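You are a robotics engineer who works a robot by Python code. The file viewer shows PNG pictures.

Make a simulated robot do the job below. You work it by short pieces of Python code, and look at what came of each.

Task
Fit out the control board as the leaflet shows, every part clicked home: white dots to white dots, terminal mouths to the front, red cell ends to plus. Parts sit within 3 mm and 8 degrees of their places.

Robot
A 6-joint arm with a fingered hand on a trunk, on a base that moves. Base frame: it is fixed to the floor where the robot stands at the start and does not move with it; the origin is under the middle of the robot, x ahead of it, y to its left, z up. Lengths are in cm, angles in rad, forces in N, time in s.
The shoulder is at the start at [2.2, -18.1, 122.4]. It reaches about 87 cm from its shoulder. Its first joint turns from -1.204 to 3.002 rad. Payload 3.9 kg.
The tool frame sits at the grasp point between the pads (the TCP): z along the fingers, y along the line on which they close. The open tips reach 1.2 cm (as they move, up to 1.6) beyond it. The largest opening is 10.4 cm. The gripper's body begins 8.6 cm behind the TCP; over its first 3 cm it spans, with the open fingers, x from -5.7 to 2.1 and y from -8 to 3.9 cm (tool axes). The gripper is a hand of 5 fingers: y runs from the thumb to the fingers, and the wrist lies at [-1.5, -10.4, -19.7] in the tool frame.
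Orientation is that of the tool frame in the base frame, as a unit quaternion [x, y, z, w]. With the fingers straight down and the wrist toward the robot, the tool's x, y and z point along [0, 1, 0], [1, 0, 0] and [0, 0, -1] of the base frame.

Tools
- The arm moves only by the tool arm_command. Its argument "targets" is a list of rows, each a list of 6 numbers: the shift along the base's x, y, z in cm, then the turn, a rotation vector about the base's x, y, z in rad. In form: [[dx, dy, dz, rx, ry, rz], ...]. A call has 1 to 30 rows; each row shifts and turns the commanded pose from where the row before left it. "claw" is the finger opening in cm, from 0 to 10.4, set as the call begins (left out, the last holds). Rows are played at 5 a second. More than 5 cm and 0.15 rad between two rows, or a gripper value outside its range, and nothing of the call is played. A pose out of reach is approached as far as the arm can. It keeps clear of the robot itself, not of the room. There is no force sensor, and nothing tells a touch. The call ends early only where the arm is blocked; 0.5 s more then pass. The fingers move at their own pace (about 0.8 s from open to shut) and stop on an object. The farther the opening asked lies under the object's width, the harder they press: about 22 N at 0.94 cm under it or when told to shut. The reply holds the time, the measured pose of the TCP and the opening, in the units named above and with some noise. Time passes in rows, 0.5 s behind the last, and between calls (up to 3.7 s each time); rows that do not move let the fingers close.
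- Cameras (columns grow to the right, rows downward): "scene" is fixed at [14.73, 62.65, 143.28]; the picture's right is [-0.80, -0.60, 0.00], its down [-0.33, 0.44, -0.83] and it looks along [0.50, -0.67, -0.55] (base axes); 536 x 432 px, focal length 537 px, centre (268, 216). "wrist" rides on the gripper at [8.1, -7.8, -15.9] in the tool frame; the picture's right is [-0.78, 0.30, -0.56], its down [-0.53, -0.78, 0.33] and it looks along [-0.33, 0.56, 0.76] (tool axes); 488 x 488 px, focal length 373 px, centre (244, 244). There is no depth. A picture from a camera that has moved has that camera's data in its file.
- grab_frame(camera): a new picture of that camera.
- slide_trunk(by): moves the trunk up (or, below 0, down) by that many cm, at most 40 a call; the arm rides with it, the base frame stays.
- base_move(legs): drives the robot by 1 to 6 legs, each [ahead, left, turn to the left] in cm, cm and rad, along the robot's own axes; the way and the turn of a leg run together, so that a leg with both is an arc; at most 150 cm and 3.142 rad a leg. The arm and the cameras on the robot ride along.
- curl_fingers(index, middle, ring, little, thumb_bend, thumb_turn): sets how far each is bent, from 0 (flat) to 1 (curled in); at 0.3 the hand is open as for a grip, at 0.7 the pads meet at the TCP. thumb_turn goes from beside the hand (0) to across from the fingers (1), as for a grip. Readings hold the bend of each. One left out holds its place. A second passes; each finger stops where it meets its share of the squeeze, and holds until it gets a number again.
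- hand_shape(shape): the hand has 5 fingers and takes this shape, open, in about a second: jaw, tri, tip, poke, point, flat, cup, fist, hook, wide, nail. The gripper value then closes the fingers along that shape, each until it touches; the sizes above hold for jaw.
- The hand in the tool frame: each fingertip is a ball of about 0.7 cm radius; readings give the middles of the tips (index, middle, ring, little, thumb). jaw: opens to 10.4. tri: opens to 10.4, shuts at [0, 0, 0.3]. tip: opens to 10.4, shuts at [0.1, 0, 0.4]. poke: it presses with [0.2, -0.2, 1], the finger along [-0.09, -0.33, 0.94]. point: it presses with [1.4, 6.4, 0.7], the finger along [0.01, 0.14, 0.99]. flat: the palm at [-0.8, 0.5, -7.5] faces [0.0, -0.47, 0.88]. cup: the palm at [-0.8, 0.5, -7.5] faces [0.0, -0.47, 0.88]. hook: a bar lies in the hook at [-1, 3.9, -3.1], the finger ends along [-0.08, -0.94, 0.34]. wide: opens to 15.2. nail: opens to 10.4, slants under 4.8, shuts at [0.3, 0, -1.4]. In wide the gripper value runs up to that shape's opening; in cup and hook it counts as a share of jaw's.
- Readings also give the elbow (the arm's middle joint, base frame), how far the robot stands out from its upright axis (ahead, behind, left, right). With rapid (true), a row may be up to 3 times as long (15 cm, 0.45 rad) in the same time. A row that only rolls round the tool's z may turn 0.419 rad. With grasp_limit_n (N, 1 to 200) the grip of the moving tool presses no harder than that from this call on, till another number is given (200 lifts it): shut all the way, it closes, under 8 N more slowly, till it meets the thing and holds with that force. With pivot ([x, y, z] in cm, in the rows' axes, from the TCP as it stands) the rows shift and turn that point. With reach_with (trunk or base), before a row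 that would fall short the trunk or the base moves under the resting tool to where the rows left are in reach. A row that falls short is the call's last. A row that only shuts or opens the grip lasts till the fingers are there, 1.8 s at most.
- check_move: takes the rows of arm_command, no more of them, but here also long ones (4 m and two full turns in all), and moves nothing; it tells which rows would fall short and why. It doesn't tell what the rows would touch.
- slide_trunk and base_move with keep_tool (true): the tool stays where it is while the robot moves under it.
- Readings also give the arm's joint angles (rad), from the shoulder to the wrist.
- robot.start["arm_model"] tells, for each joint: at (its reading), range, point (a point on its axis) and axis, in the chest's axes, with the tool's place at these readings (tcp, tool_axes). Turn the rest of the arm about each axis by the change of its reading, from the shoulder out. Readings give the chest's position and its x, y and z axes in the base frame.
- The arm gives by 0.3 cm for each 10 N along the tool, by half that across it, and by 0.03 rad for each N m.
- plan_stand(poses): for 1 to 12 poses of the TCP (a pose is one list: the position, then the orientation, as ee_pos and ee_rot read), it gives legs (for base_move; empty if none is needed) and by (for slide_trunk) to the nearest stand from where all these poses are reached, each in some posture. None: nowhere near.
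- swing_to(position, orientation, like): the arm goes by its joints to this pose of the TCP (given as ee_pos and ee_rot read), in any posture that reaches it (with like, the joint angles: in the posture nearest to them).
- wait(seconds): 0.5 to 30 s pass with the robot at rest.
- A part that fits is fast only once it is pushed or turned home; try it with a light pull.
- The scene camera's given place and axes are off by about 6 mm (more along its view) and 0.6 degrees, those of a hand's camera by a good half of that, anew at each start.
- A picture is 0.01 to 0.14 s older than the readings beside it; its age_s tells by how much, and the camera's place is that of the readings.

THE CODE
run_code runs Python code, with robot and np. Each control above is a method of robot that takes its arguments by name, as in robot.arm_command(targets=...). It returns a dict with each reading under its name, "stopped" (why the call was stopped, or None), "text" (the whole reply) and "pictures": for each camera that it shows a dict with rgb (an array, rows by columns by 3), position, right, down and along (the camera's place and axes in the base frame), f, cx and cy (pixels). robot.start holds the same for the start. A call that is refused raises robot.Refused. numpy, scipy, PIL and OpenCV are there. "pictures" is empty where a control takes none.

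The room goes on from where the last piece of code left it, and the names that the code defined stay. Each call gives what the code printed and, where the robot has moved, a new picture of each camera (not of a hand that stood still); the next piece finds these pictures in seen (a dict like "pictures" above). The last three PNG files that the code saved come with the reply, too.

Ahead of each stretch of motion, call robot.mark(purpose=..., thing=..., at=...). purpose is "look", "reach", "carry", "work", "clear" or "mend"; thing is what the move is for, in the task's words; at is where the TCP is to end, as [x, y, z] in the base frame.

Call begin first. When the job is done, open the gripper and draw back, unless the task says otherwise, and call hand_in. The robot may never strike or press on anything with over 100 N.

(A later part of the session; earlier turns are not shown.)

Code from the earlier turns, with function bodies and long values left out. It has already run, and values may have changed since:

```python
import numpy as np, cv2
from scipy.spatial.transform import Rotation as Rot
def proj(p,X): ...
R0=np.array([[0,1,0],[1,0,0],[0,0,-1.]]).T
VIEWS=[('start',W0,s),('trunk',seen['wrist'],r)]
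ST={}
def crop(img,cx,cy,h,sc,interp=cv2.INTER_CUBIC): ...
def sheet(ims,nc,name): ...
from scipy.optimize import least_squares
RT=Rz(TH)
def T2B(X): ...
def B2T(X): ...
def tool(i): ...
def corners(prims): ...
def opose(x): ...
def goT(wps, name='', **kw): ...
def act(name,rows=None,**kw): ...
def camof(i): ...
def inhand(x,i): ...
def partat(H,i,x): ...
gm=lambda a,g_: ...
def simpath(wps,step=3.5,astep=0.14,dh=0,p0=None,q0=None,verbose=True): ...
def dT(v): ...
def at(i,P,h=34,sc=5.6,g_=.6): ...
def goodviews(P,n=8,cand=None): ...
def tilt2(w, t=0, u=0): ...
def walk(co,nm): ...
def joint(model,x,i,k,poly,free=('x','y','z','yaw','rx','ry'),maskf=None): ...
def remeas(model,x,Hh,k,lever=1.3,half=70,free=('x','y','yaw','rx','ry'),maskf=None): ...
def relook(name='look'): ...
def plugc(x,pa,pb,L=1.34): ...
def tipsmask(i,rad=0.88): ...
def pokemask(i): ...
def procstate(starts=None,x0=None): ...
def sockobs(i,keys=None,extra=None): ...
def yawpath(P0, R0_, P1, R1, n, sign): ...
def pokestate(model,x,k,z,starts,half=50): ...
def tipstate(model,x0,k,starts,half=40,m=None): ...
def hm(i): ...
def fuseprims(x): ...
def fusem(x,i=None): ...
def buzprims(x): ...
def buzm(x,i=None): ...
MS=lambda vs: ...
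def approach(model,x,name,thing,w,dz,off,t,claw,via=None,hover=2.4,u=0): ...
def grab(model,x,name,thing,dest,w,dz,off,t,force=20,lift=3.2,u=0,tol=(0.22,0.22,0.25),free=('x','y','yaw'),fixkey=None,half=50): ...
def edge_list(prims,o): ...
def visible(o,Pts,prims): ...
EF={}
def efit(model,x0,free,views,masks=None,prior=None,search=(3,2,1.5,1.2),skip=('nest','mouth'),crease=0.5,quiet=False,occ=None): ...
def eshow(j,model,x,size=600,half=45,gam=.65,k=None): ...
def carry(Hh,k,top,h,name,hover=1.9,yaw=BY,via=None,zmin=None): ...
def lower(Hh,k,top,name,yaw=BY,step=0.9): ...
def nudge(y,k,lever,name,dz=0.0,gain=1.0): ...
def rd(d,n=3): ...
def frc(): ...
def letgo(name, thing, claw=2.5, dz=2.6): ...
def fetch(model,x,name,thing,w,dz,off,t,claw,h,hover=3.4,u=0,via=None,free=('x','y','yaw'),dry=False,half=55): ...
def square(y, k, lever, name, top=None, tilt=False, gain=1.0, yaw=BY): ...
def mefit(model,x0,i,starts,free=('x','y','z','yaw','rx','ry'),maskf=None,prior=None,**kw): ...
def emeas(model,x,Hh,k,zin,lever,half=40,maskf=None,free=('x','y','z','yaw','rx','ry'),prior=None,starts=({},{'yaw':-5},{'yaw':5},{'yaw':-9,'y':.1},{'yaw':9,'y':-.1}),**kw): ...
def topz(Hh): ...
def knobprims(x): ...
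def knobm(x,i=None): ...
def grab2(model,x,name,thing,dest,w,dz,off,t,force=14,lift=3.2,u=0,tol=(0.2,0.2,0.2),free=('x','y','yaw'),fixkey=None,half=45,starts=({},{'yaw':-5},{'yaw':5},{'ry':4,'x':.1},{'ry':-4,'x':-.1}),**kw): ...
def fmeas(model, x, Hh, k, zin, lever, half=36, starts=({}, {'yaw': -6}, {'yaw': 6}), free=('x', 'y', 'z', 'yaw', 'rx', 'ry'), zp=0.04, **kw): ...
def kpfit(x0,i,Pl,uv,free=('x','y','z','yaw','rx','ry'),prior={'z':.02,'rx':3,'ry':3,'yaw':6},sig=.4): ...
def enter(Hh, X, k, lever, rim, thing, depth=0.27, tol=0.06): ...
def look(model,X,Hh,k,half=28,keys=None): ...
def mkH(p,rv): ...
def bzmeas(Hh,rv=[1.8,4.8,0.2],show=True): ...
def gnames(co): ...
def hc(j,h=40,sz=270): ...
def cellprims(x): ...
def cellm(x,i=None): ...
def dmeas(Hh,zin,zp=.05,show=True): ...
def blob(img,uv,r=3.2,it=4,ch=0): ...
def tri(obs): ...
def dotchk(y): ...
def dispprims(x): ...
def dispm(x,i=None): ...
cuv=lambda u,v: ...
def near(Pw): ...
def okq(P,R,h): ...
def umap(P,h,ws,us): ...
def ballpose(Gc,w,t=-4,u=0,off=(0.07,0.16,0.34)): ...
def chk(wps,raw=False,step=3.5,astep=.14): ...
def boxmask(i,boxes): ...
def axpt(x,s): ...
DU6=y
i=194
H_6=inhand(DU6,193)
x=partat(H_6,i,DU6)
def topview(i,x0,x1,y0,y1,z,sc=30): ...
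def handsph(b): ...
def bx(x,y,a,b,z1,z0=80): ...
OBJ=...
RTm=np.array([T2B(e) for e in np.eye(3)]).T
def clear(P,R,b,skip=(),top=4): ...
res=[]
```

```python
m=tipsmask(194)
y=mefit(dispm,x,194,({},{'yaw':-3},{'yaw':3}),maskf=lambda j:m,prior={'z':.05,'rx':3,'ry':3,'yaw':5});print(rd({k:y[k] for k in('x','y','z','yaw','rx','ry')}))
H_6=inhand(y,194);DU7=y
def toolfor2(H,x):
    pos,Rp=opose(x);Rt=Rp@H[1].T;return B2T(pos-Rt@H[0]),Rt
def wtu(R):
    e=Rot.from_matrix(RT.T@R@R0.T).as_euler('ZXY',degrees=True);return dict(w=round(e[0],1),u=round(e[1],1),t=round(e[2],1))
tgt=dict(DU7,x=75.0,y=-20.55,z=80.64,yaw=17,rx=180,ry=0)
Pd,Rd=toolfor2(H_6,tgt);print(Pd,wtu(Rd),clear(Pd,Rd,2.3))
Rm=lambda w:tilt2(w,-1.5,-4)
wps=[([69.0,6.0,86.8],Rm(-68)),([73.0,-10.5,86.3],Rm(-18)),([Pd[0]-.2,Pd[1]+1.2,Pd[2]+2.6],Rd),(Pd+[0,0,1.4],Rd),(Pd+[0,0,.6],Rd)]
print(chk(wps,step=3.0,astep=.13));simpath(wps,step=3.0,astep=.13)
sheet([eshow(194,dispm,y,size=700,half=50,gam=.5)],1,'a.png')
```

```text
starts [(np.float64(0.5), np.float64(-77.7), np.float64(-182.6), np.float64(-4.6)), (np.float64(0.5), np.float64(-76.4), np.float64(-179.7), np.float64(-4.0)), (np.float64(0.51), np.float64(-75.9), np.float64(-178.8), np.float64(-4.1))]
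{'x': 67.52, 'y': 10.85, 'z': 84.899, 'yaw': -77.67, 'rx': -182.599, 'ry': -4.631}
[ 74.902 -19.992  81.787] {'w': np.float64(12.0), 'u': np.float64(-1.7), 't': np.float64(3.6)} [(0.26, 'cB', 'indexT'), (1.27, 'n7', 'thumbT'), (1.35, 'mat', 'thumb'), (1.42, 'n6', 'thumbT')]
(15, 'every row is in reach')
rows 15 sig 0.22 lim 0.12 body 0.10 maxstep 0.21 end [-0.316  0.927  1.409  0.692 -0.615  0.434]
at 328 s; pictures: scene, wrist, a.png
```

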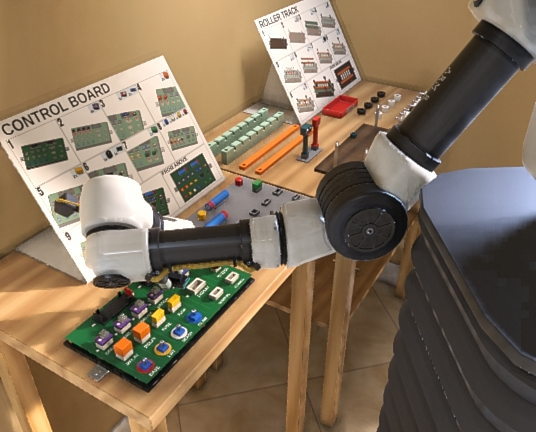

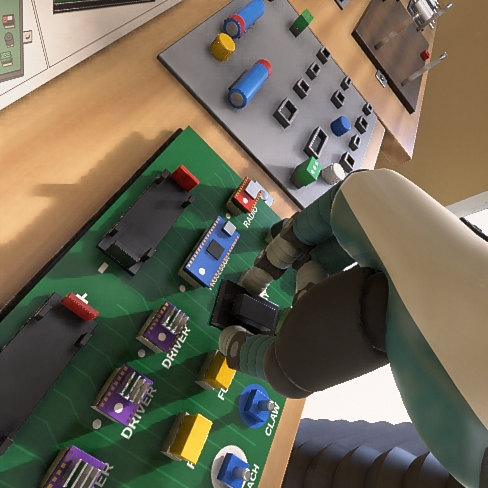

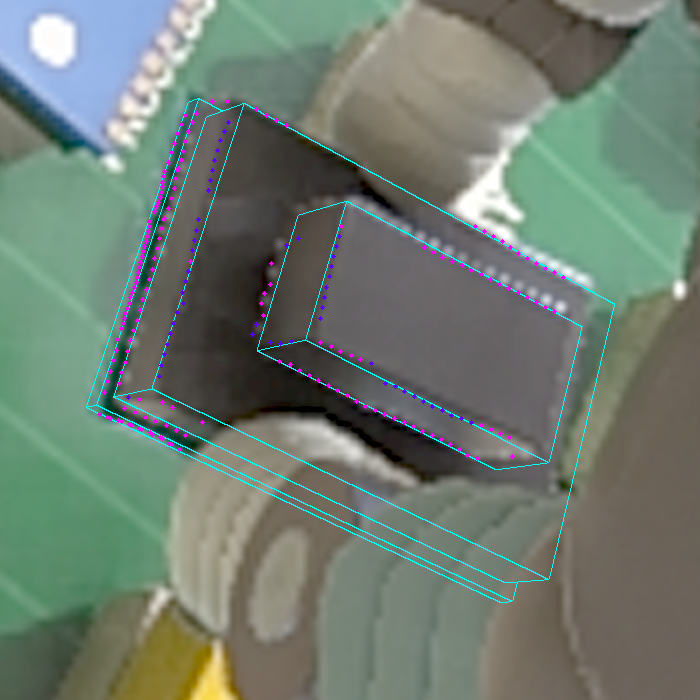

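```python
def swing(x,i,ang):
    # turn the part about the pinch line of view i
    p,Rt=tool(i);c=p+Rt@np.array([.07,0,.33]);D=Rot.from_rotvec(Rt[:,1]*np.radians(ang)).as_matrix();pos,Rp=opose(x)
    pos=B2T(c+D@(pos-c));e=Rot.from_matrix(RT.T@D@Rp).as_euler('xyz',degrees=True)
    if e[0]>90:e[0]-=360
    return dict(x,x=pos[0],y=pos[1],z=pos[2],rx=e[0],ry=e[1],yaw=e[2])
x0_=partat(inhand(DU6,193),194,DU6);out=[]
for a_ in(-20,-14,-8,0,8,14):
    xs=swing(x0_,194,a_);ys=efit(dispm,xs,['x','y','z','yaw','rx','ry'],[194],masks={194:m},prior={'z':.05,'rx':4,'ry':3,'yaw':5});out.append((ys['cost'],a_,ys,EF['ob']))
out.sort(key=lambda a:a[0]);y=out[0][2];EF['ob']=out[0][3]
fr=robot.grab_frame(camera='wrist');im=fr['pictures']['wrist']['rgb']
print(np.abs(im.astype(int)-camof(194)['rgb'])[280:340,200:290].mean())
uv=proj(camof(194),T2B([67.6,10.9,85.4]))
sheet([eshow(194,dispm,y,size=700,half=50,gam=.5),gm(crop(im,uv[0],uv[1],50,7),.5)],2,'a.png')
```

```text
E: x=67.399(0.02) y=10.790(0.04) z=85.167(0.05) yaw=-76.609(0.88) rx=-210.011(0.72) ry=-0.909(1.32) cost 0.39 n 146
  E: x=67.334(0.02) y=10.963(0.03) z=85.064(0.05) yaw=-81.774(0.58) rx=-203.422(0.93) ry=7.867(0.86) cost 0.53 n 179
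  E: x=67.531(0.03) y=10.918(0.03) z=84.998(0.05) yaw=-78.542(0.49) rx=-184.299(1.07) ry=-3.302(0.68) cost 0.54 n 222
  E: x=67.516(0.03) y=10.853(0.03) z=84.903(0.04) yaw=-77.825(0.47) rx=-182.883(1.02) ry=-4.452(0.68) cost 0.51 n 224
  E: x=67.679(0.03) y=10.858(0.03) z=84.843(0.04) yaw=-74.653(0.49) rx=-175.902(1.17) ry=-4.747(0.64) cost 0.29 n 209
  E: x=67.619(0.04) y=10.806(0.03) z=84.798(0.04) yaw=-73.767(0.44) rx=-173.372(1.27) ry=-5.767(0.64) cost 0.25 n 170
2.592469135802469
at 328 s; pictures: a.png
```

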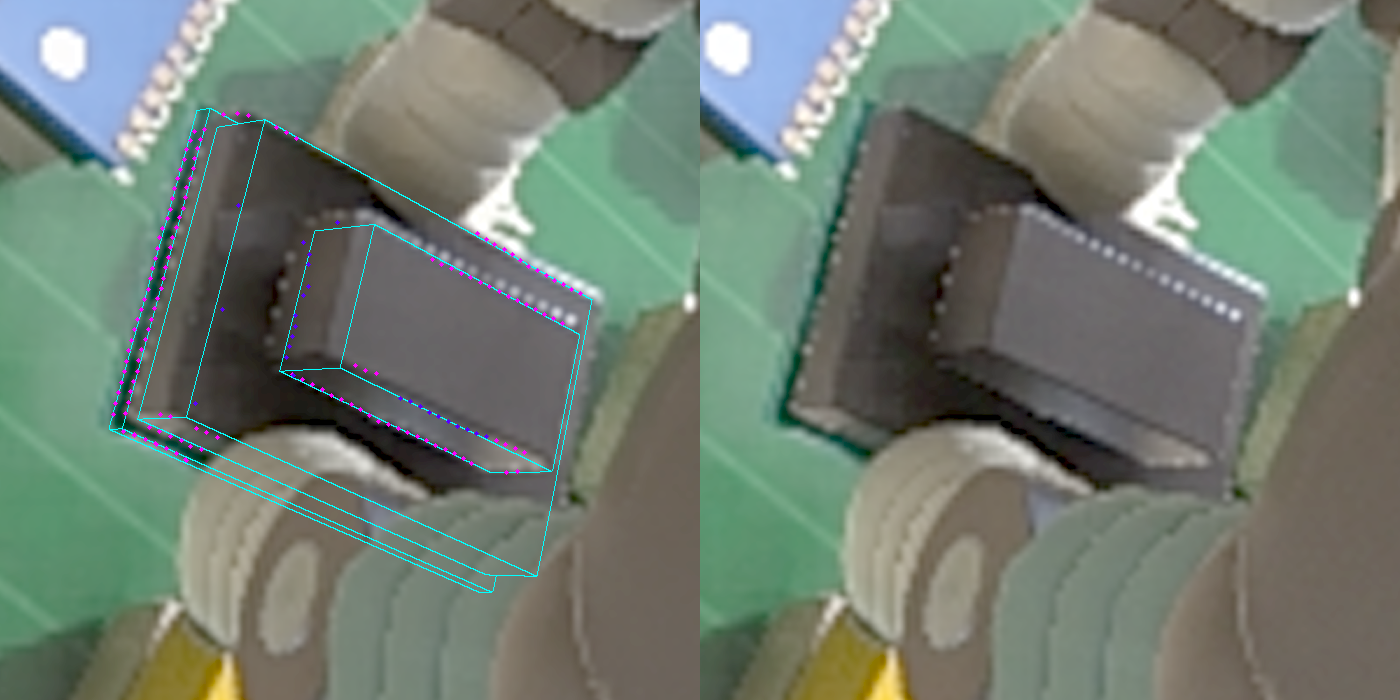

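```python
H_6=inhand(DU6,193)
tgt=dict(DU6,x=74.85,y=-20.55,z=80.64,yaw=18,rx=180,ry=0)
Pd,Rd=toolfor2(H_6,tgt);print(Pd,wtu(Rd),clear(Pd,Rd,2.3))
wps=[([69.0,6.0,86.8],Rm(-68)),([73.0,-10.5,86.3],Rm(-18)),([Pd[0]-.2,Pd[1]+1.2,Pd[2]+2.6],Rd),(Pd+[0,0,1.5],Rd),(Pd+[0,0,.8],Rd)]
robot.mark(purpose='mend',thing='display',at=[float(a) for a in T2B(Pd)])
r=goT(wps,'fallen to mat',step=3.0,astep=.13)
print(r['fingertips'],r['width'])
i=ST['i'];x=partat(H_6,i,DU6);print(rd({k:x[k] for k in('x','y','z','yaw','rx','ry')}))
m=tipsmask(i)
y=mefit(dispm,x,i,({},{'yaw':-3},{'ry':-4},{'ry':-4,'y':.1}),maskf=lambda j:m,prior={'z':.05,'rx':3,'ry':3,'yaw':5});print(rd({k:y[k] for k in('x','y','z','yaw','rx','ry')}))
sheet([eshow(i,dispm,y,size=700,half=50,gam=.6),at(i,[y['x'],y['y'],y['z']+.5],h=50,sc=7)],2,'a.png')
```

```text
[ 74.703 -20.025  81.741] {'w': np.float64(9.2), 'u': np.float64(-4.0), 't': np.float64(-1.3)} [(0.56, 'cB', 'indexT'), (1.05, 'n7', 'thumbT'), (1.09, 'mat', 'thumb'), (1.21, 'n6', 'thumbT')]
  loc [29, 0, 0, 2] med 0.08 out 0 [-0.026 -0.021  0.019] [ 1.1  1.6 -1.4]
fallen to mat #195 t 331.4 T-tcp [ 74.437 -20.056  82.652] err [-0.16  -0.135  0.867] rot [-3.44 -1.85  9.06] w 1.61 idx [0.12 0.92 0.2 ] th [ 0.01 -1.06  0.04] stop None
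[[0.12, 0.92, 0.2], [-0.83, -0.32, -5.9], [-2.48, -0.37, -6.54], [-3.66, -0.55, -6.99], [0.01, -1.06, 0.04]] 1.61
{'x': 74.586, 'y': -20.573, 'z': 81.547, 'yaw': 17.855, 'rx': -179.652, 'ry': -0.306}
  starts [(np.float64(0.43), np.float64(21.7), np.float64(-179.6), np.float64(-3.8)), (np.float64(0.44), np.float64(18.5), np.float64(-179.5), np.float64(-0.3)), (np.float64(0.49), np.float64(18.8), np.float64(-179.3), np.float64(-2.7)), (np.float64(0.63), np.float64(15.0), np.float64(-179.5), np.float64(-0.6))]
{'x': 74.449, 'y': -20.397, 'z': 81.544, 'yaw': 21.715, 'rx': -179.631, 'ry': -3.778}
at 331 s; pictures: scene, wrist, a.png
```

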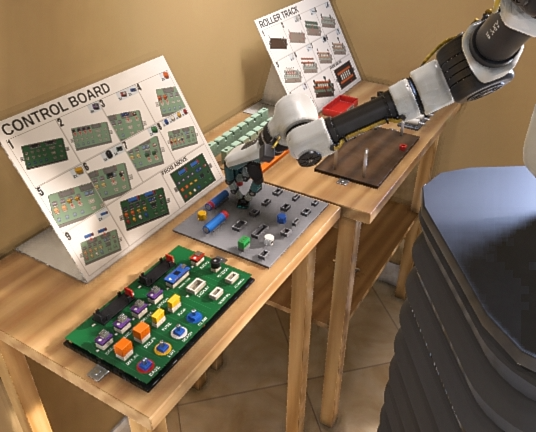

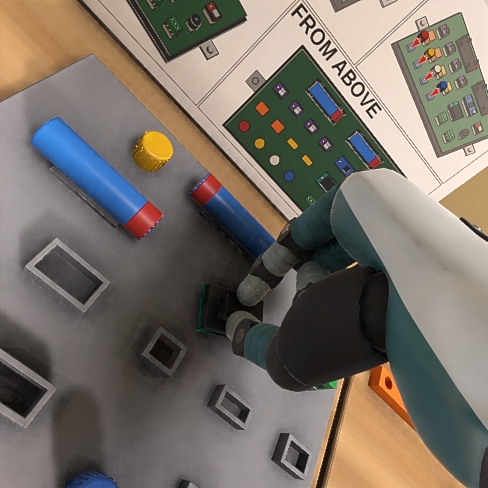

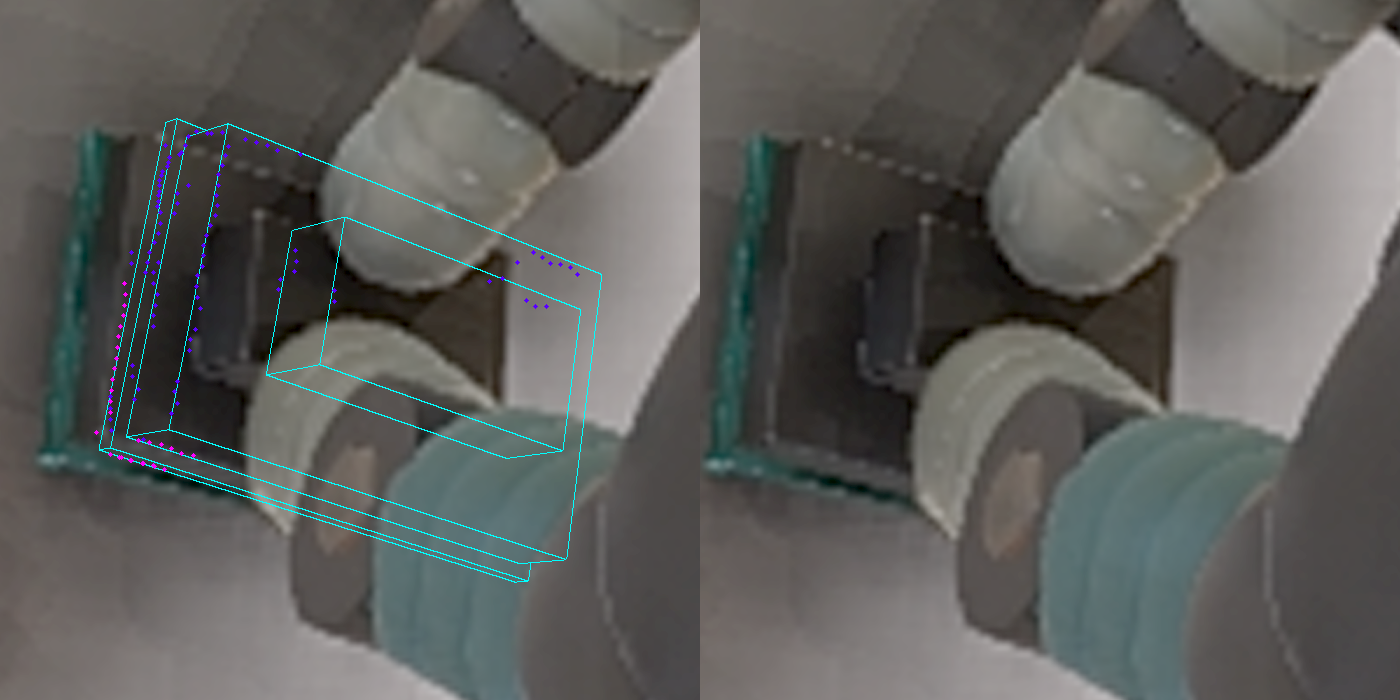

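```python
out=[]
for s in ({},{'x':-.2},{'x':.2},{'y':.2},{'y':-.2}):
    xs=dict(DU6,x=74.6,y=-20.5,z=80.64,yaw=24,rx=180,ry=0)
    for k,v in s.items():xs[k]+=v
    ys=efit(dispm,xs,['x','y','yaw'],[i],masks={i:m},search=(5,3,2,1.5,1.2));out.append((ys['cost'],ys,EF['ob']))
out.sort(key=lambda a:a[0]);y=out[0][1];EF['ob']=out[0][2]
a=eshow(i,dispm,y,size=700,half=50,gam=.6)
y2=efit(dispm,y,['x','y','z','yaw','rx','ry'],[i],masks={i:m});b=eshow(i,dispm,y2,size=700,half=50,gam=.6)
sheet([a,b],2,'a.png');DU8=y
```

```text
E: x=74.577(0.01) y=-20.270(0.01) yaw=24.977(0.45) cost 0.35 n 170
  E: x=74.577(0.01) y=-20.270(0.01) yaw=24.969(0.45) cost 0.35 n 170
  E: x=74.577(0.01) y=-20.270(0.01) yaw=24.982(0.45) cost 0.35 n 170
  E: x=74.577(0.01) y=-20.270(0.01) yaw=24.980(0.45) cost 0.34 n 170
  E: x=74.665(0.01) y=-20.473(0.01) yaw=24.753(0.45) cost 0.25 n 134
  E: x=74.813(0.09) y=-20.543(0.07) z=80.371(0.12) yaw=25.795(0.74) rx=181.153(2.13) ry=-1.047(1.44) cost 0.34 n 146
at 331 s; pictures: a.png
```

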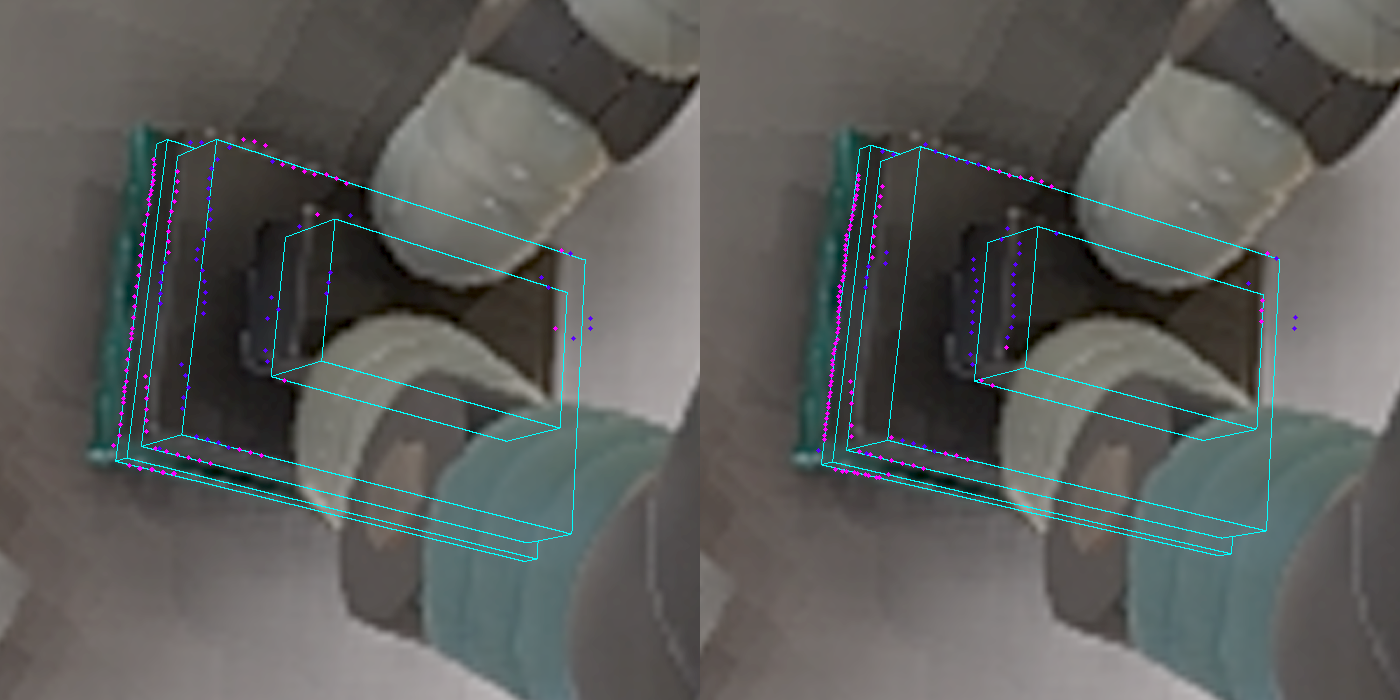

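```python
DU8=efit(dispm,dict(DU8,x=74.577,y=-20.27,yaw=25),['x','y','yaw'],[i],masks={i:m});a=eshow(i,dispm,DU8,size=600,half=50,gam=.6)
c_=axpt(DU8,0.7);print(c_)
def bp(z,u,w=DU8['yaw'],c=None,t=-1.5):
    c=c_ if c is None else c
    return ballpose([c[0],c[1],z],w,t=t,u=u)
Pg,Rg=bp(81.28,-50);print(Pg,clear(Pg,Rg,2.25,top=6))
cm=0.5*(c_+B2T(ST['p'])[:2])
wps=[bp(82.95,-8,11,B2T(ST['p'])[:2]),bp(82.95,-22,17,cm),bp(82.6,-38,23),bp(82.2,-50),bp(81.85,-50)]
for P_w,R_w in wps:print(clear(P_w,R_w,2.25,top=3))
print(chk(wps,step=1,astep=.13));simpath(wps,step=1,astep=.13)
sheet([a],1,'a.png')
```

```text
E: x=74.577(0.01) y=-20.270(0.01) yaw=24.984(0.45) cost 0.34 n 170
[ 74.281 -19.635]
[ 74.039 -19.514  81.549] [(0.68, 'n7', 'thumbT'), (0.77, 'mat', 'thumb'), (0.78, 'n6', 'thumb'), (1.19, 'cA', 'index'), (1.49, 'cB', 'indexT'), (2.83, 'ky', 'index')]
[(1.45, 'n7', 'thumbT'), (1.71, 'cB', 'indexT'), (1.83, 'n6', 'thumbT')]
[(1.44, 'n7', 'thumbT'), (1.83, 'cB', 'indexT'), (1.9, 'n6', 'thumbT')]
[(1.26, 'n7', 'thumbT'), (1.71, 'n6', 'thumbT'), (1.82, 'cB', 'indexT')]
[(1.04, 'n7', 'thumbT'), (1.41, 'n6', 'thumbT'), (1.69, 'mat', 'thumb')]
[(0.85, 'n7', 'thumbT'), (1.16, 'n6', 'thumbT'), (1.34, 'mat', 'thumb')]
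(8, 'every row is in reach')
rows 8 sig 0.22 lim 0.74 body 0.52 maxstep 0.21 end [-0.272  0.549  1.323 -0.706 -0.689  0.616]
at 331 s; pictures: scene, wrist, a.png
```

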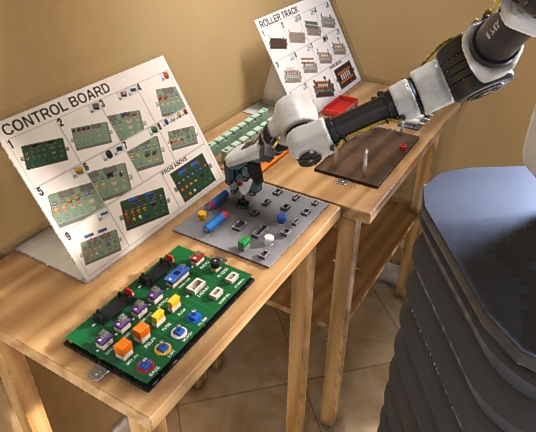

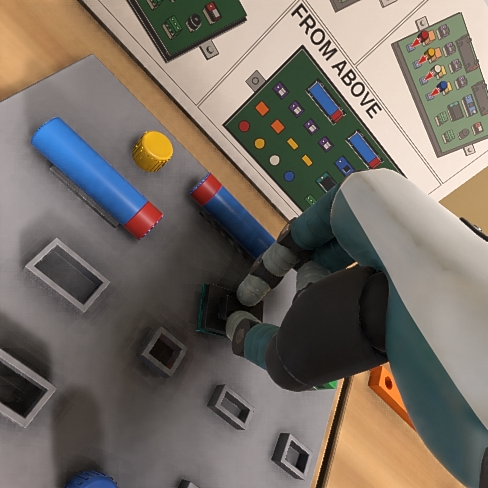

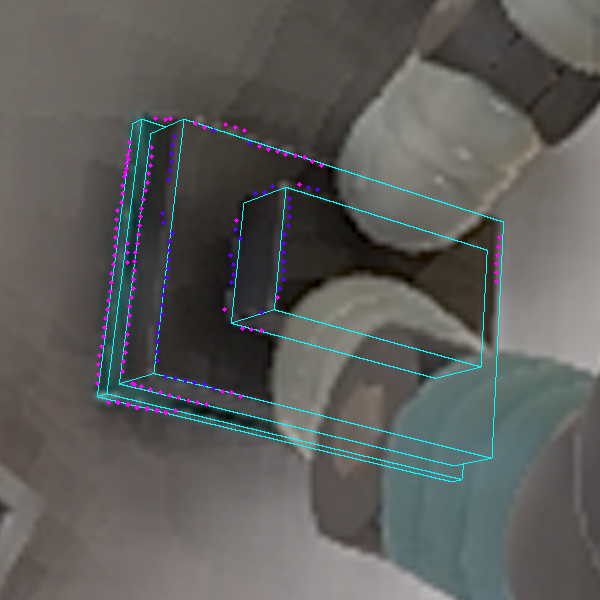

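```python
robot.mark(purpose='mend',thing='display',at=[float(a) for a in T2B(Pg)])
r=goT(wps,'lean astride',claw=2.9,step=1,astep=.13)
print(r['fingertips'],r['width'])
def balls(i=None):
    i=ST['i'] if i is None else i;p,R_t=tool(i);f=np.array(VIEWS[i][2]['fingertips']);return [np.round(B2T(p+R_t@(f[k]+[0.05,0.17,0])),2) for k in(0,4)]
i=ST['i'];print(balls(),wtu(tool(i)[1]))
m=tipsmask(i)
y=efit(dispm,DU8,['x','y','yaw'],[i],masks={i:m})
sheet([eshow(i,dispm,y,size=700,half=50,gam=.6),at(i,[y['x'],y['y'],y['z']+.5],h=50,sc=7)],2,'a.png')
```

```text
loc [19, 0, 0, 3] med 0.15 out 0 [-0.059 -0.039 -0.062] [-0.8  0.6 -0.7]
lean astride #196 t 334.2 T-tcp [ 73.978 -19.603  81.915] err [-0.221 -0.224  0.662] rot [-48.74 -11.79  24.48] w 3.03 idx [0.02 2.11 0.37] th [ 0.03 -2.19  0.26] stop None
[[0.02, 2.11, 0.37], [-0.95, -0.43, -4.76], [-2.53, -0.65, -5.46], [-3.57, -0.77, -6.24], [0.03, -2.19, 0.26]] 3.03
[array([ 76.13, -18.8 ,  81.64]), array([ 72.23, -20.63,  81.67])] {'w': np.float64(25.9), 'u': np.float64(-49.7), 't': np.float64(-0.6)}
  E: x=74.408(0.02) y=-20.430(0.01) yaw=20.396(0.94) cost 0.59 n 174
at 334 s; pictures: scene, wrist, a.png
```

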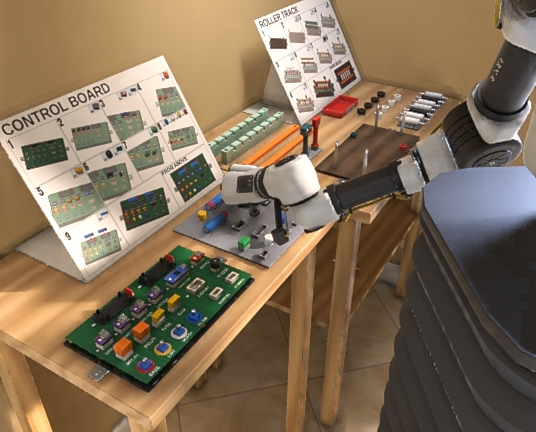

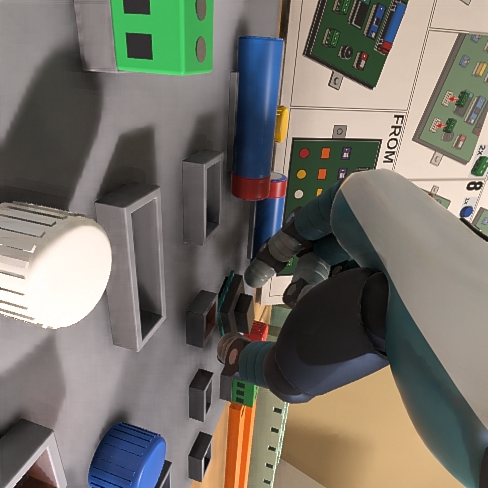

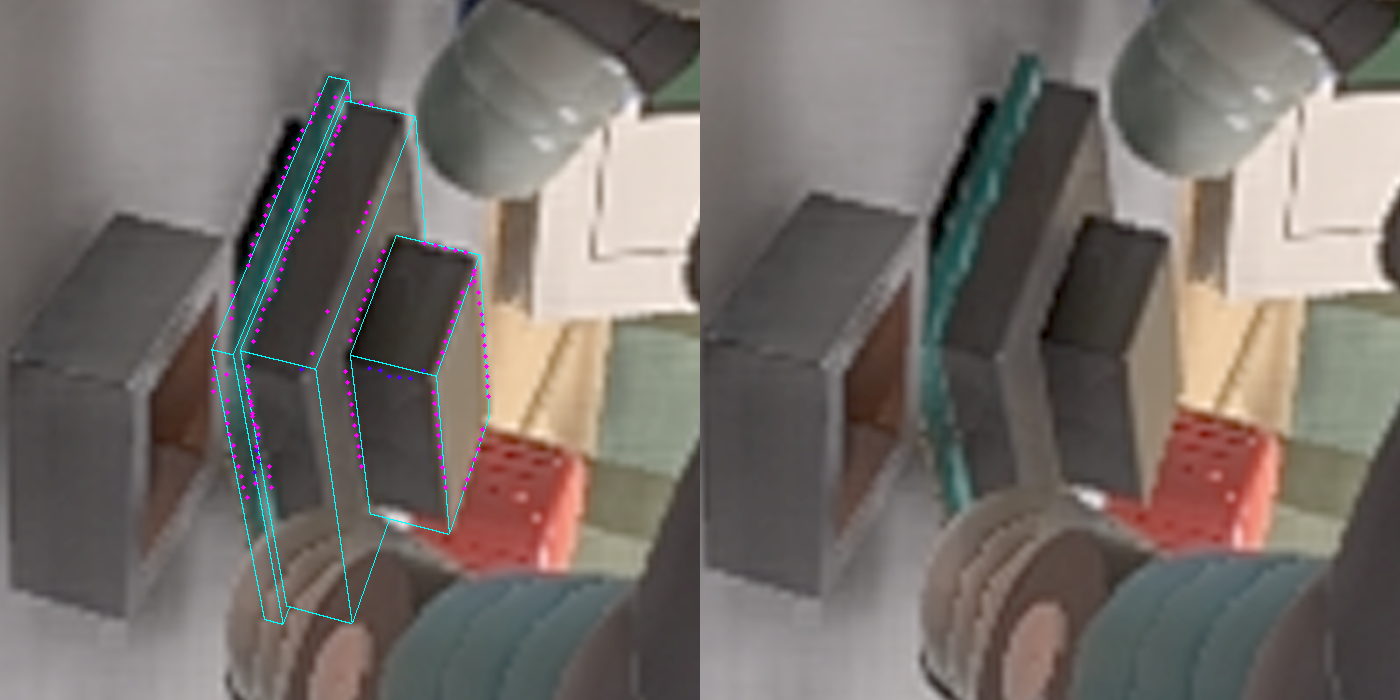

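```python
y=efit(dispm,DU8,['x','y','z','yaw'],[195,196],masks={196:m,195:tipsmask(195)},search=(4,3,2,1.5,1.2))
y=efit(dispm,y,['x','y','z','yaw','hb','pl','pa','pb','i','tp'],[195,196],masks={196:m,195:tipsmask(195)},prior={'hb':.1,'pl':.1,'pa':.05,'pb':.05,'i':.05,'tp':.05})
DU9=y
a=eshow(196,dispm,y,size=700,half=50,gam=.6)
b=eshow(195,dispm,y,size=700,half=50,gam=.6)
sheet([a,b],2,'a.png')
```

```text
  E: x=74.669(0.01) y=-20.315(0.01) z=80.496(0.01) yaw=25.707(0.37) cost 0.44 n 325
  E: x=74.606(0.01) y=-20.334(0.01) z=80.498(0.01) yaw=24.531(0.37) hb=0.793(0.01) pl=0.723(0.01) pa=0.667(0.02) pb=1.178(0.02) i=0.178(0.01) tp=0.079(0.01) cost 0.43 n 365
at 334 s; pictures: a.png
```

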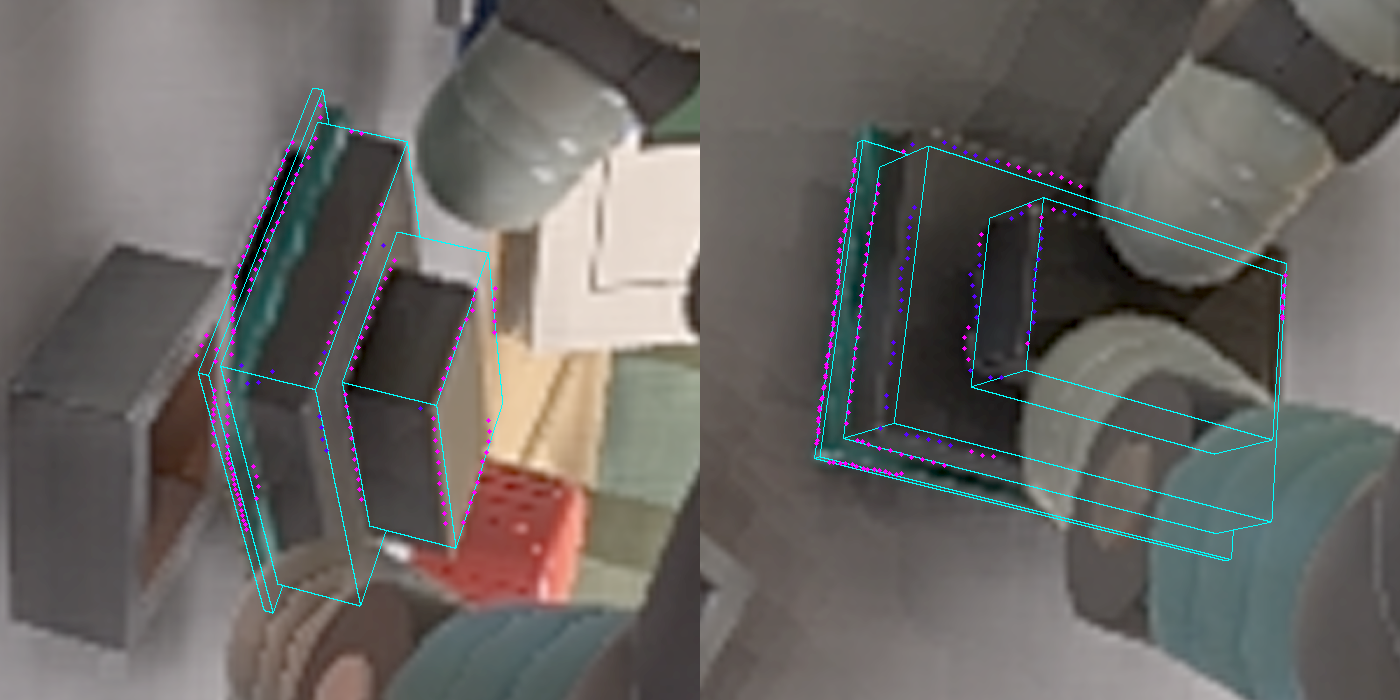

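```python
c=camof(196);uv0=proj(c,T2B([74.408,-20.430,81.14]))
def px(u,v):return np.array([uv0[0]-50+(u-700)/7,uv0[1]-50+v/7])
# local coordinates (rx=180): +s end is local -y ; index side is local +x
kp=[((1.26,-1.98,0),(1021,54)),((1.15,-1.87,-.72),(1095,92)),((-1.15,-1.87,-.72),(1003,357)),((.55,-1.15,-1.38),(1168,232)),((.55,-1.15,-.72),(1085,217)),((-.55,-1.15,-1.38),(1122,357)),((-.55,-1.15,-.72),(1043,338)),((-.55,1.15,-1.38),(1147,500)),((.55,1.15,-1.38),(1182,395)),((.91,-1.83,.19),(982,97))]
def rs(v):
    x=dict(DU8,x=v[0],y=v[1],z=v[2],yaw=v[3]);pos,R_o=opose(x)
    return (proj(c,np.array([k[0] for k in kp])@R_o.T+pos)-np.array([px(*k[1]) for k in kp])).ravel()
s_=least_squares(rs,[74.577,-20.27,80.64,25]);print(s_.x,np.round(s_.fun.reshape(-1,2),1))
y=dict(DU8,x=s_.x[0],y=s_.x[1],z=s_.x[2],yaw=s_.x[3],scr=1)
y=efit(dispm,y,['x','y','z','yaw'],[195,196],masks={196:m,195:tipsmask(195)},search=(1.5,1.2))
y2=efit(dispm,y,['x','y','z','yaw','hb','pl','pa','pb','i'],[196],masks={196:m},prior={'hb':.1,'pl':.1,'pa':.05,'pb':.05,'i':.05,'x':.1,'y':.1},search=(1.5,1.2))
DU9=y
sheet([eshow(196,dispm,y2,size=700,half=50,gam=.6),eshow(196,dispm,y,size=700,half=50,gam=.6)],2,'a.png')
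```

```text
[ 74.438 -20.428  80.608  22.476] [[-0.7  0.2]
 [ 1.2  0.5]
 [ 0.2 -0.2]
 [ 0.2  0.2]
 [ 0.1 -0.5]
 [ 0.5  0.1]
 [-0.5 -0.2]
 [-0.7  0.9]
 [-0.1 -1.1]
 [-0.4  0.2]]
  E: x=74.397(0.01) y=-20.350(0.01) z=80.651(0.01) yaw=23.962(0.42) cost 0.49 n 330
  E: x=74.355(0.07) y=-20.352(0.06) z=80.676(0.03) yaw=24.080(0.76) hb=0.664(0.01) pl=0.686(0.01) pa=0.546(0.01) pb=1.164(0.03) i=0.186(0.02) cost 0.35 n 217
at 334 s; pictures: a.png
```

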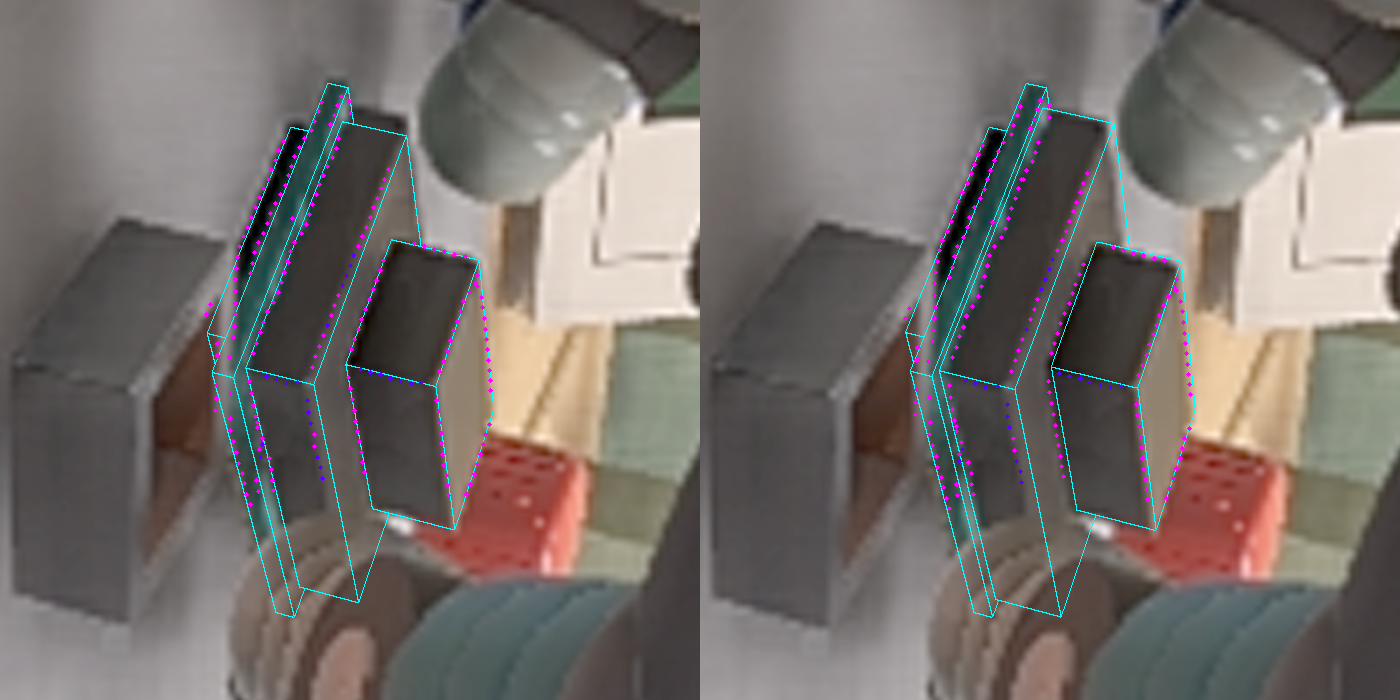

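```python
ST['ez']=0.66
r=act('tips on mat',[dT([-0.02,0,-0.3]),dT([-0.02,0,-0.24])])
print(r['fingertips'],r['width'],frc());i=ST['i'];print(balls(),wtu(tool(i)[1]))
m=tipsmask(i)
y=efit(dispm,DU9,['x','y','yaw'],[i],masks={i:m},search=(1.5,1.2))
sheet([eshow(i,dispm,y,size=700,half=50,gam=.6),at(i,[y['x'],y['y'],y['z']+.5],h=50,sc=7)],2,'a.png')
```

```text
loc [15, 0, 0, 2] med 0.13 out 0 [-0.053 -0.036 -0.112] [ 0.6 -0.8  0.3]
tips on mat #197 t 335.1 T-tcp [ 73.977 -19.471  81.373] err [-0.182 -0.092  0.66 ] rot [-48.74 -11.95  24.5 ] w 3.03 idx [0.02 2.11 0.37] th [-0.12 -2.24  0.33] stop None
[[0.02, 2.11, 0.37], [-0.95, -0.43, -4.76], [-2.53, -0.65, -5.46], [-3.57, -0.77, -6.24], [-0.12, -2.24, 0.33]] 3.03 0.014311744774297974
[array([ 76.13, -18.67,  81.1 ]), array([ 72.26, -20.66,  81.19])] {'w': np.float64(25.8), 'u': np.float64(-49.8), 't': np.float64(-0.8)}
  E: x=74.287(0.02) y=-20.370(0.01) yaw=19.960(1.12) cost 0.51 n 184
at 335 s; pictures: scene, wrist, a.png
```

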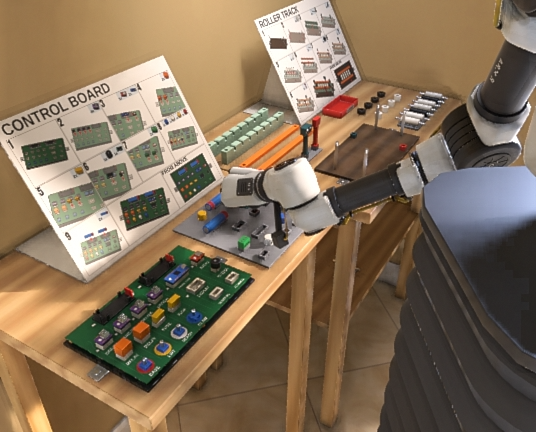

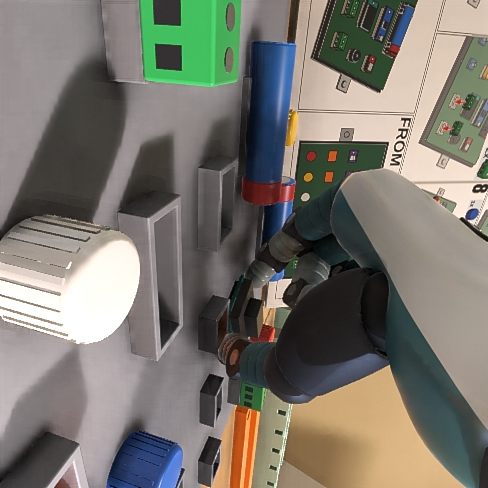

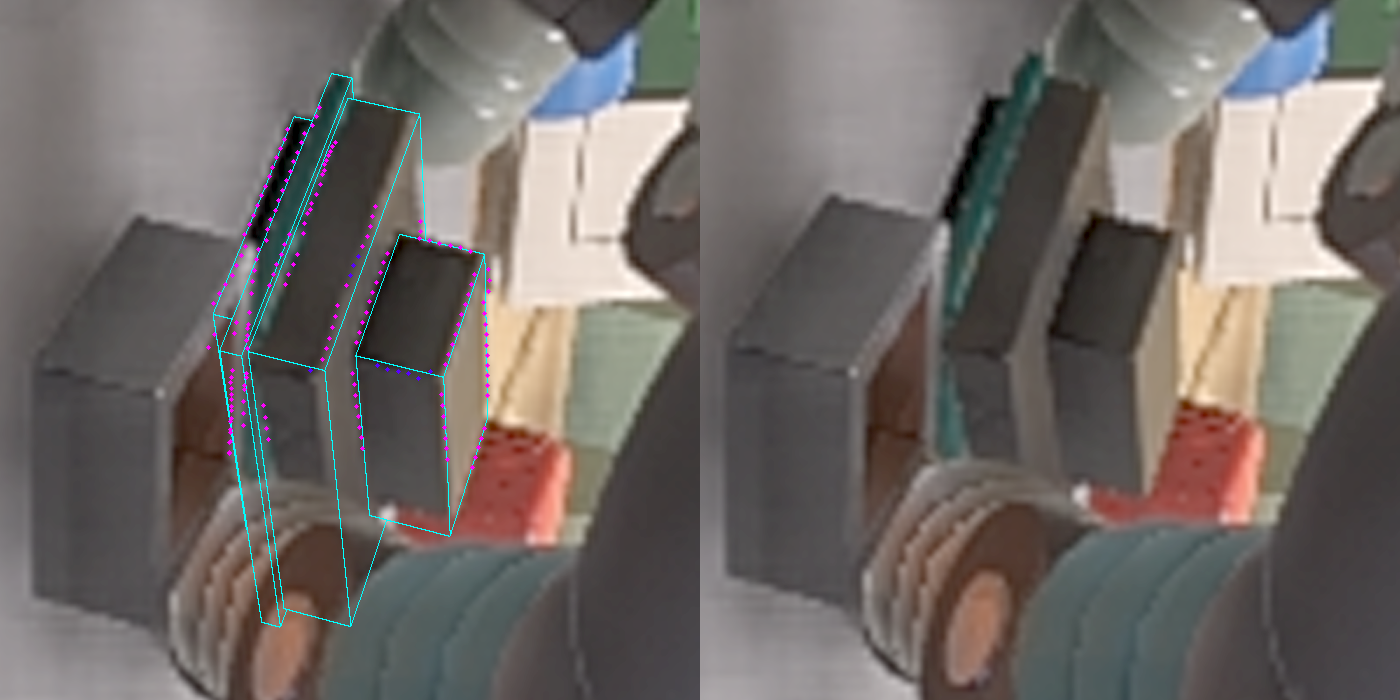

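```python
r=act('lean pinch',[[0.]*6]*4,claw=0,grasp_limit_n=6)
print(r['fingertips'],r['width'],frc());i=ST['i'];print(balls(),wtu(tool(i)[1]))
m=tipsmask(i)
y=mefit(dispm,DU9,i,({},{'yaw':2},{'x':-.1},{'x':.1},{'x':-.2}),free=('x','y','z','yaw','rx','ry'),maskf=lambda j:m,prior={'x':.15,'y':.15,'z':.05,'yaw':2,'rx':2,'ry':3},search=(2,1.5,1.2));print(rd({k:y[k] for k in('x','y','z','yaw','rx','ry')}))
sheet([eshow(i,dispm,y,size=700,half=50,gam=.6),at(i,[y['x'],y['y'],y['z']+.5],h=50,sc=7)],2,'a.png')
```

```text
loc [16, 0, 0, 2] med 0.13 out 0 [-0.043 -0.036 -0.105] [ 0.5 -0.6  0.1]
lean pinch #198 t 336.5 T-tcp [ 74.    -19.429  81.397] err [-0.159 -0.05   0.684] rot [-48.71 -12.02  24.5 ] w 1.95 idx [0.02 1.52 0.47] th [-0.03 -1.83  0.3 ] stop None
[[0.02, 1.52, 0.47], [-0.71, -0.26, -5.25], [-2.43, -0.7, -6.0], [-3.59, -0.75, -6.6], [-0.03, -1.83, 0.3]] 1.95 0.8142872360526392
[array([ 75.66, -18.96,  81.06]), array([ 72.61, -20.36,  81.17])] {'w': np.float64(25.7), 'u': np.float64(-49.8), 't': np.float64(-0.9)}
  starts [(np.float64(0.36), np.float64(22.6), np.float64(179.4), np.float64(-1.2)), (np.float64(0.37), np.float64(22.5), np.float64(179.5), np.float64(-1.2)), (np.float64(0.39), np.float64(23.8), np.float64(179.6), np.float64(-0.6)), (np.float64(0.4), np.float64(22.4), np.float64(179.7), np.float64(-1.4)), (np.float64(0.48), np.float64(23.8), np.float64(179.6), np.float64(1.2))]
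{'x': 74.457, 'y': -20.392, 'z': 80.637, 'yaw': 22.605, 'rx': 179.405, 'ry': -1.174}
at 336 s; pictures: scene, wrist, a.png
```

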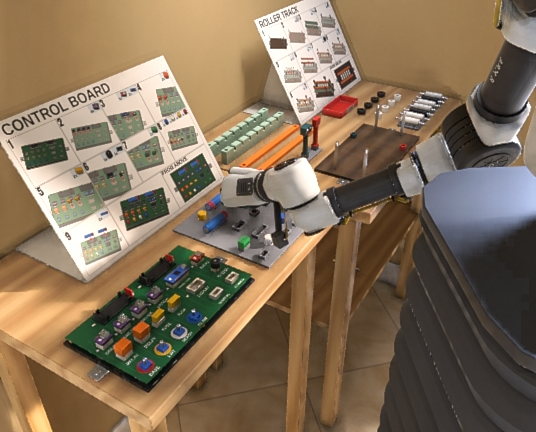

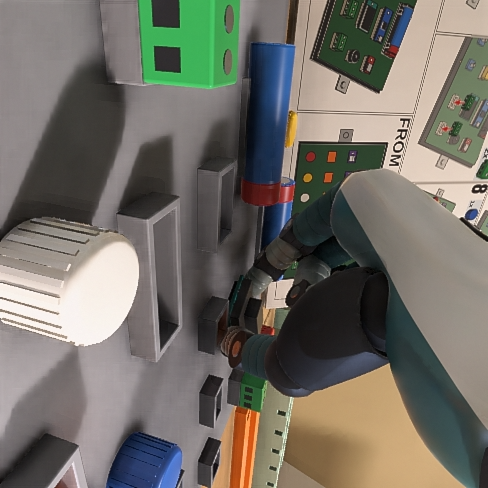

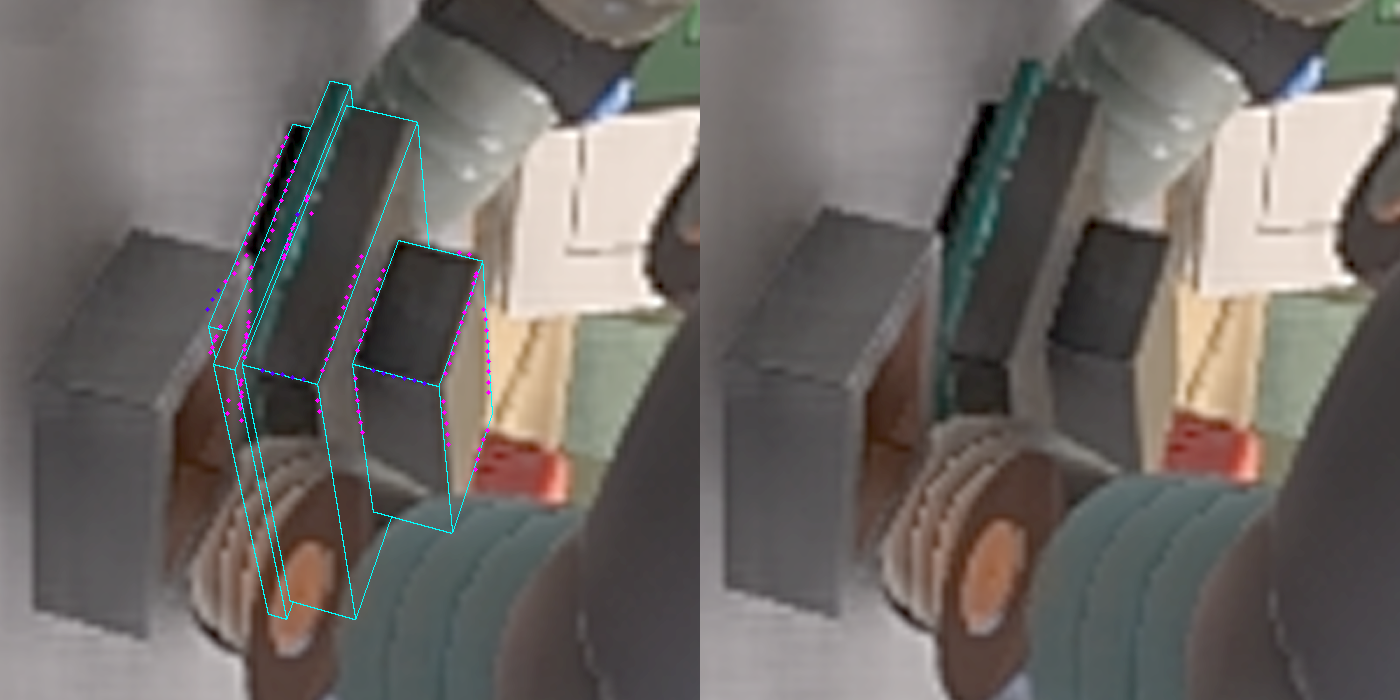

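```python
DU10=y;H_6=inhand(y,198)
def partpts(P,R,H,x):
    pos=T2B(P)+R@H[0];Rp=R@H[1];return np.array([B2T(q) for q in corners(dispprims(x))@Rp.T+pos]),RTm.T@Rp
def bpp(c,w,u,t=-0.9):return ballpose(c,w,t=t,u=u,off=(0.04,0.02,0.38))
Pe,Re=bpp([76.5,-19.5,83.3],-85,47.5)
pts,Rp=partpts(Pe,Re,H_6,DU10);print('low',pts[pts[:,2].argsort()[:4]],'normal',Rp[:,2],'short axis',Rp[:,0])
b0=np.array([74.135,-19.66,81.11]);b1=np.array([76.5,-19.5,83.3+80.45-pts[:,2].min()+0.55])
wps=[bpp(b0+[0,0,.7],25.7,-49.8),bpp(b0+[0,0,1.6],24,-46)]
for k,(f_,z_) in enumerate([(0.2,83.9),(0.4,84.7),(0.6,85.1),(0.8,85.0),(0.93,84.5),(1,b1[2])]):
    c3=b0+(b1-b0)*f_;c3[2]=z_;wps.append(bpp(c3,24+(-85-24)*f_,-46+(47.5+46)*f_))
for P_w,R_w in wps:
    pts,Rp=partpts(P_w,R_w,H_6,DU10);print(np.round(P_w,2),'low %.2f'%pts[:,2].min(),clear(P_w,R_w,1.7,top=3))
print(chk(wps,step=1.0,astep=.145));Q_=simpath(wps,step=1.0,astep=.145)
```

```text
low [[ 77.229 -20.553  80.51 ]
 [ 77.388 -20.542  80.529]
 [ 76.654 -20.488  80.561]
 [ 77.209 -20.45   80.626]] normal [0.991 0.067 0.115] short axis [ 0.074 -0.996 -0.057]
[ 74.   -19.43  82.09] low 81.10 [(1.06, 'n6', 'thumbT'), (1.33, 'mat', 'thumb'), (1.36, 'n7', 'thumbT')]
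[ 74.01 -19.45  83.  ] low 81.91 [(1.76, 'n6', 'thumbT'), (1.8, 'n7', 'thumbT'), (2.28, 'mat', 'thumb')]
[ 74.58 -19.49  84.26] low 82.41 [(2.42, 'cB', 'indexT'), (2.53, 'n6', 'thumbT'), (2.98, 'n7', 'thumbT')]
[ 75.06 -19.57  85.08] low 82.50 [(2.67, 'cB', 'indexT'), (3.29, 'n6', 'thumbT'), (4.16, 'n7', 'thumbT')]
[ 75.46 -19.63  85.47] low 82.42 [(2.89, 'cB', 'indexT'), (4.09, 'n6', 'thumbT'), (4.59, 'tA', 'indexT')]
[ 75.82 -19.61  85.31] low 82.12 [(2.85, 'cB', 'indexT'), (4.11, 'tA', 'ring'), (4.53, 'mat', 'thumb')]
[ 76.06 -19.55  84.76] low 81.66 [(2.54, 'cB', 'indexT'), (2.79, 'n7', 'little'), (3.54, 'mat', 'little')]
[ 76.19 -19.5   84.02] low 81.00 [(1.49, 'n7', 'little'), (2.08, 'cB', 'thumbT'), (2.12, 'n6', 'little')]
(20, 'every row is in reach')
rows 20 sig 0.26 lim 0.18 body 0.49 maxstep 0.18 end [-0.2    0.516  1.307 -0.586 -1.038  2.826]
at 336 s; pictures: scene, wrist
```

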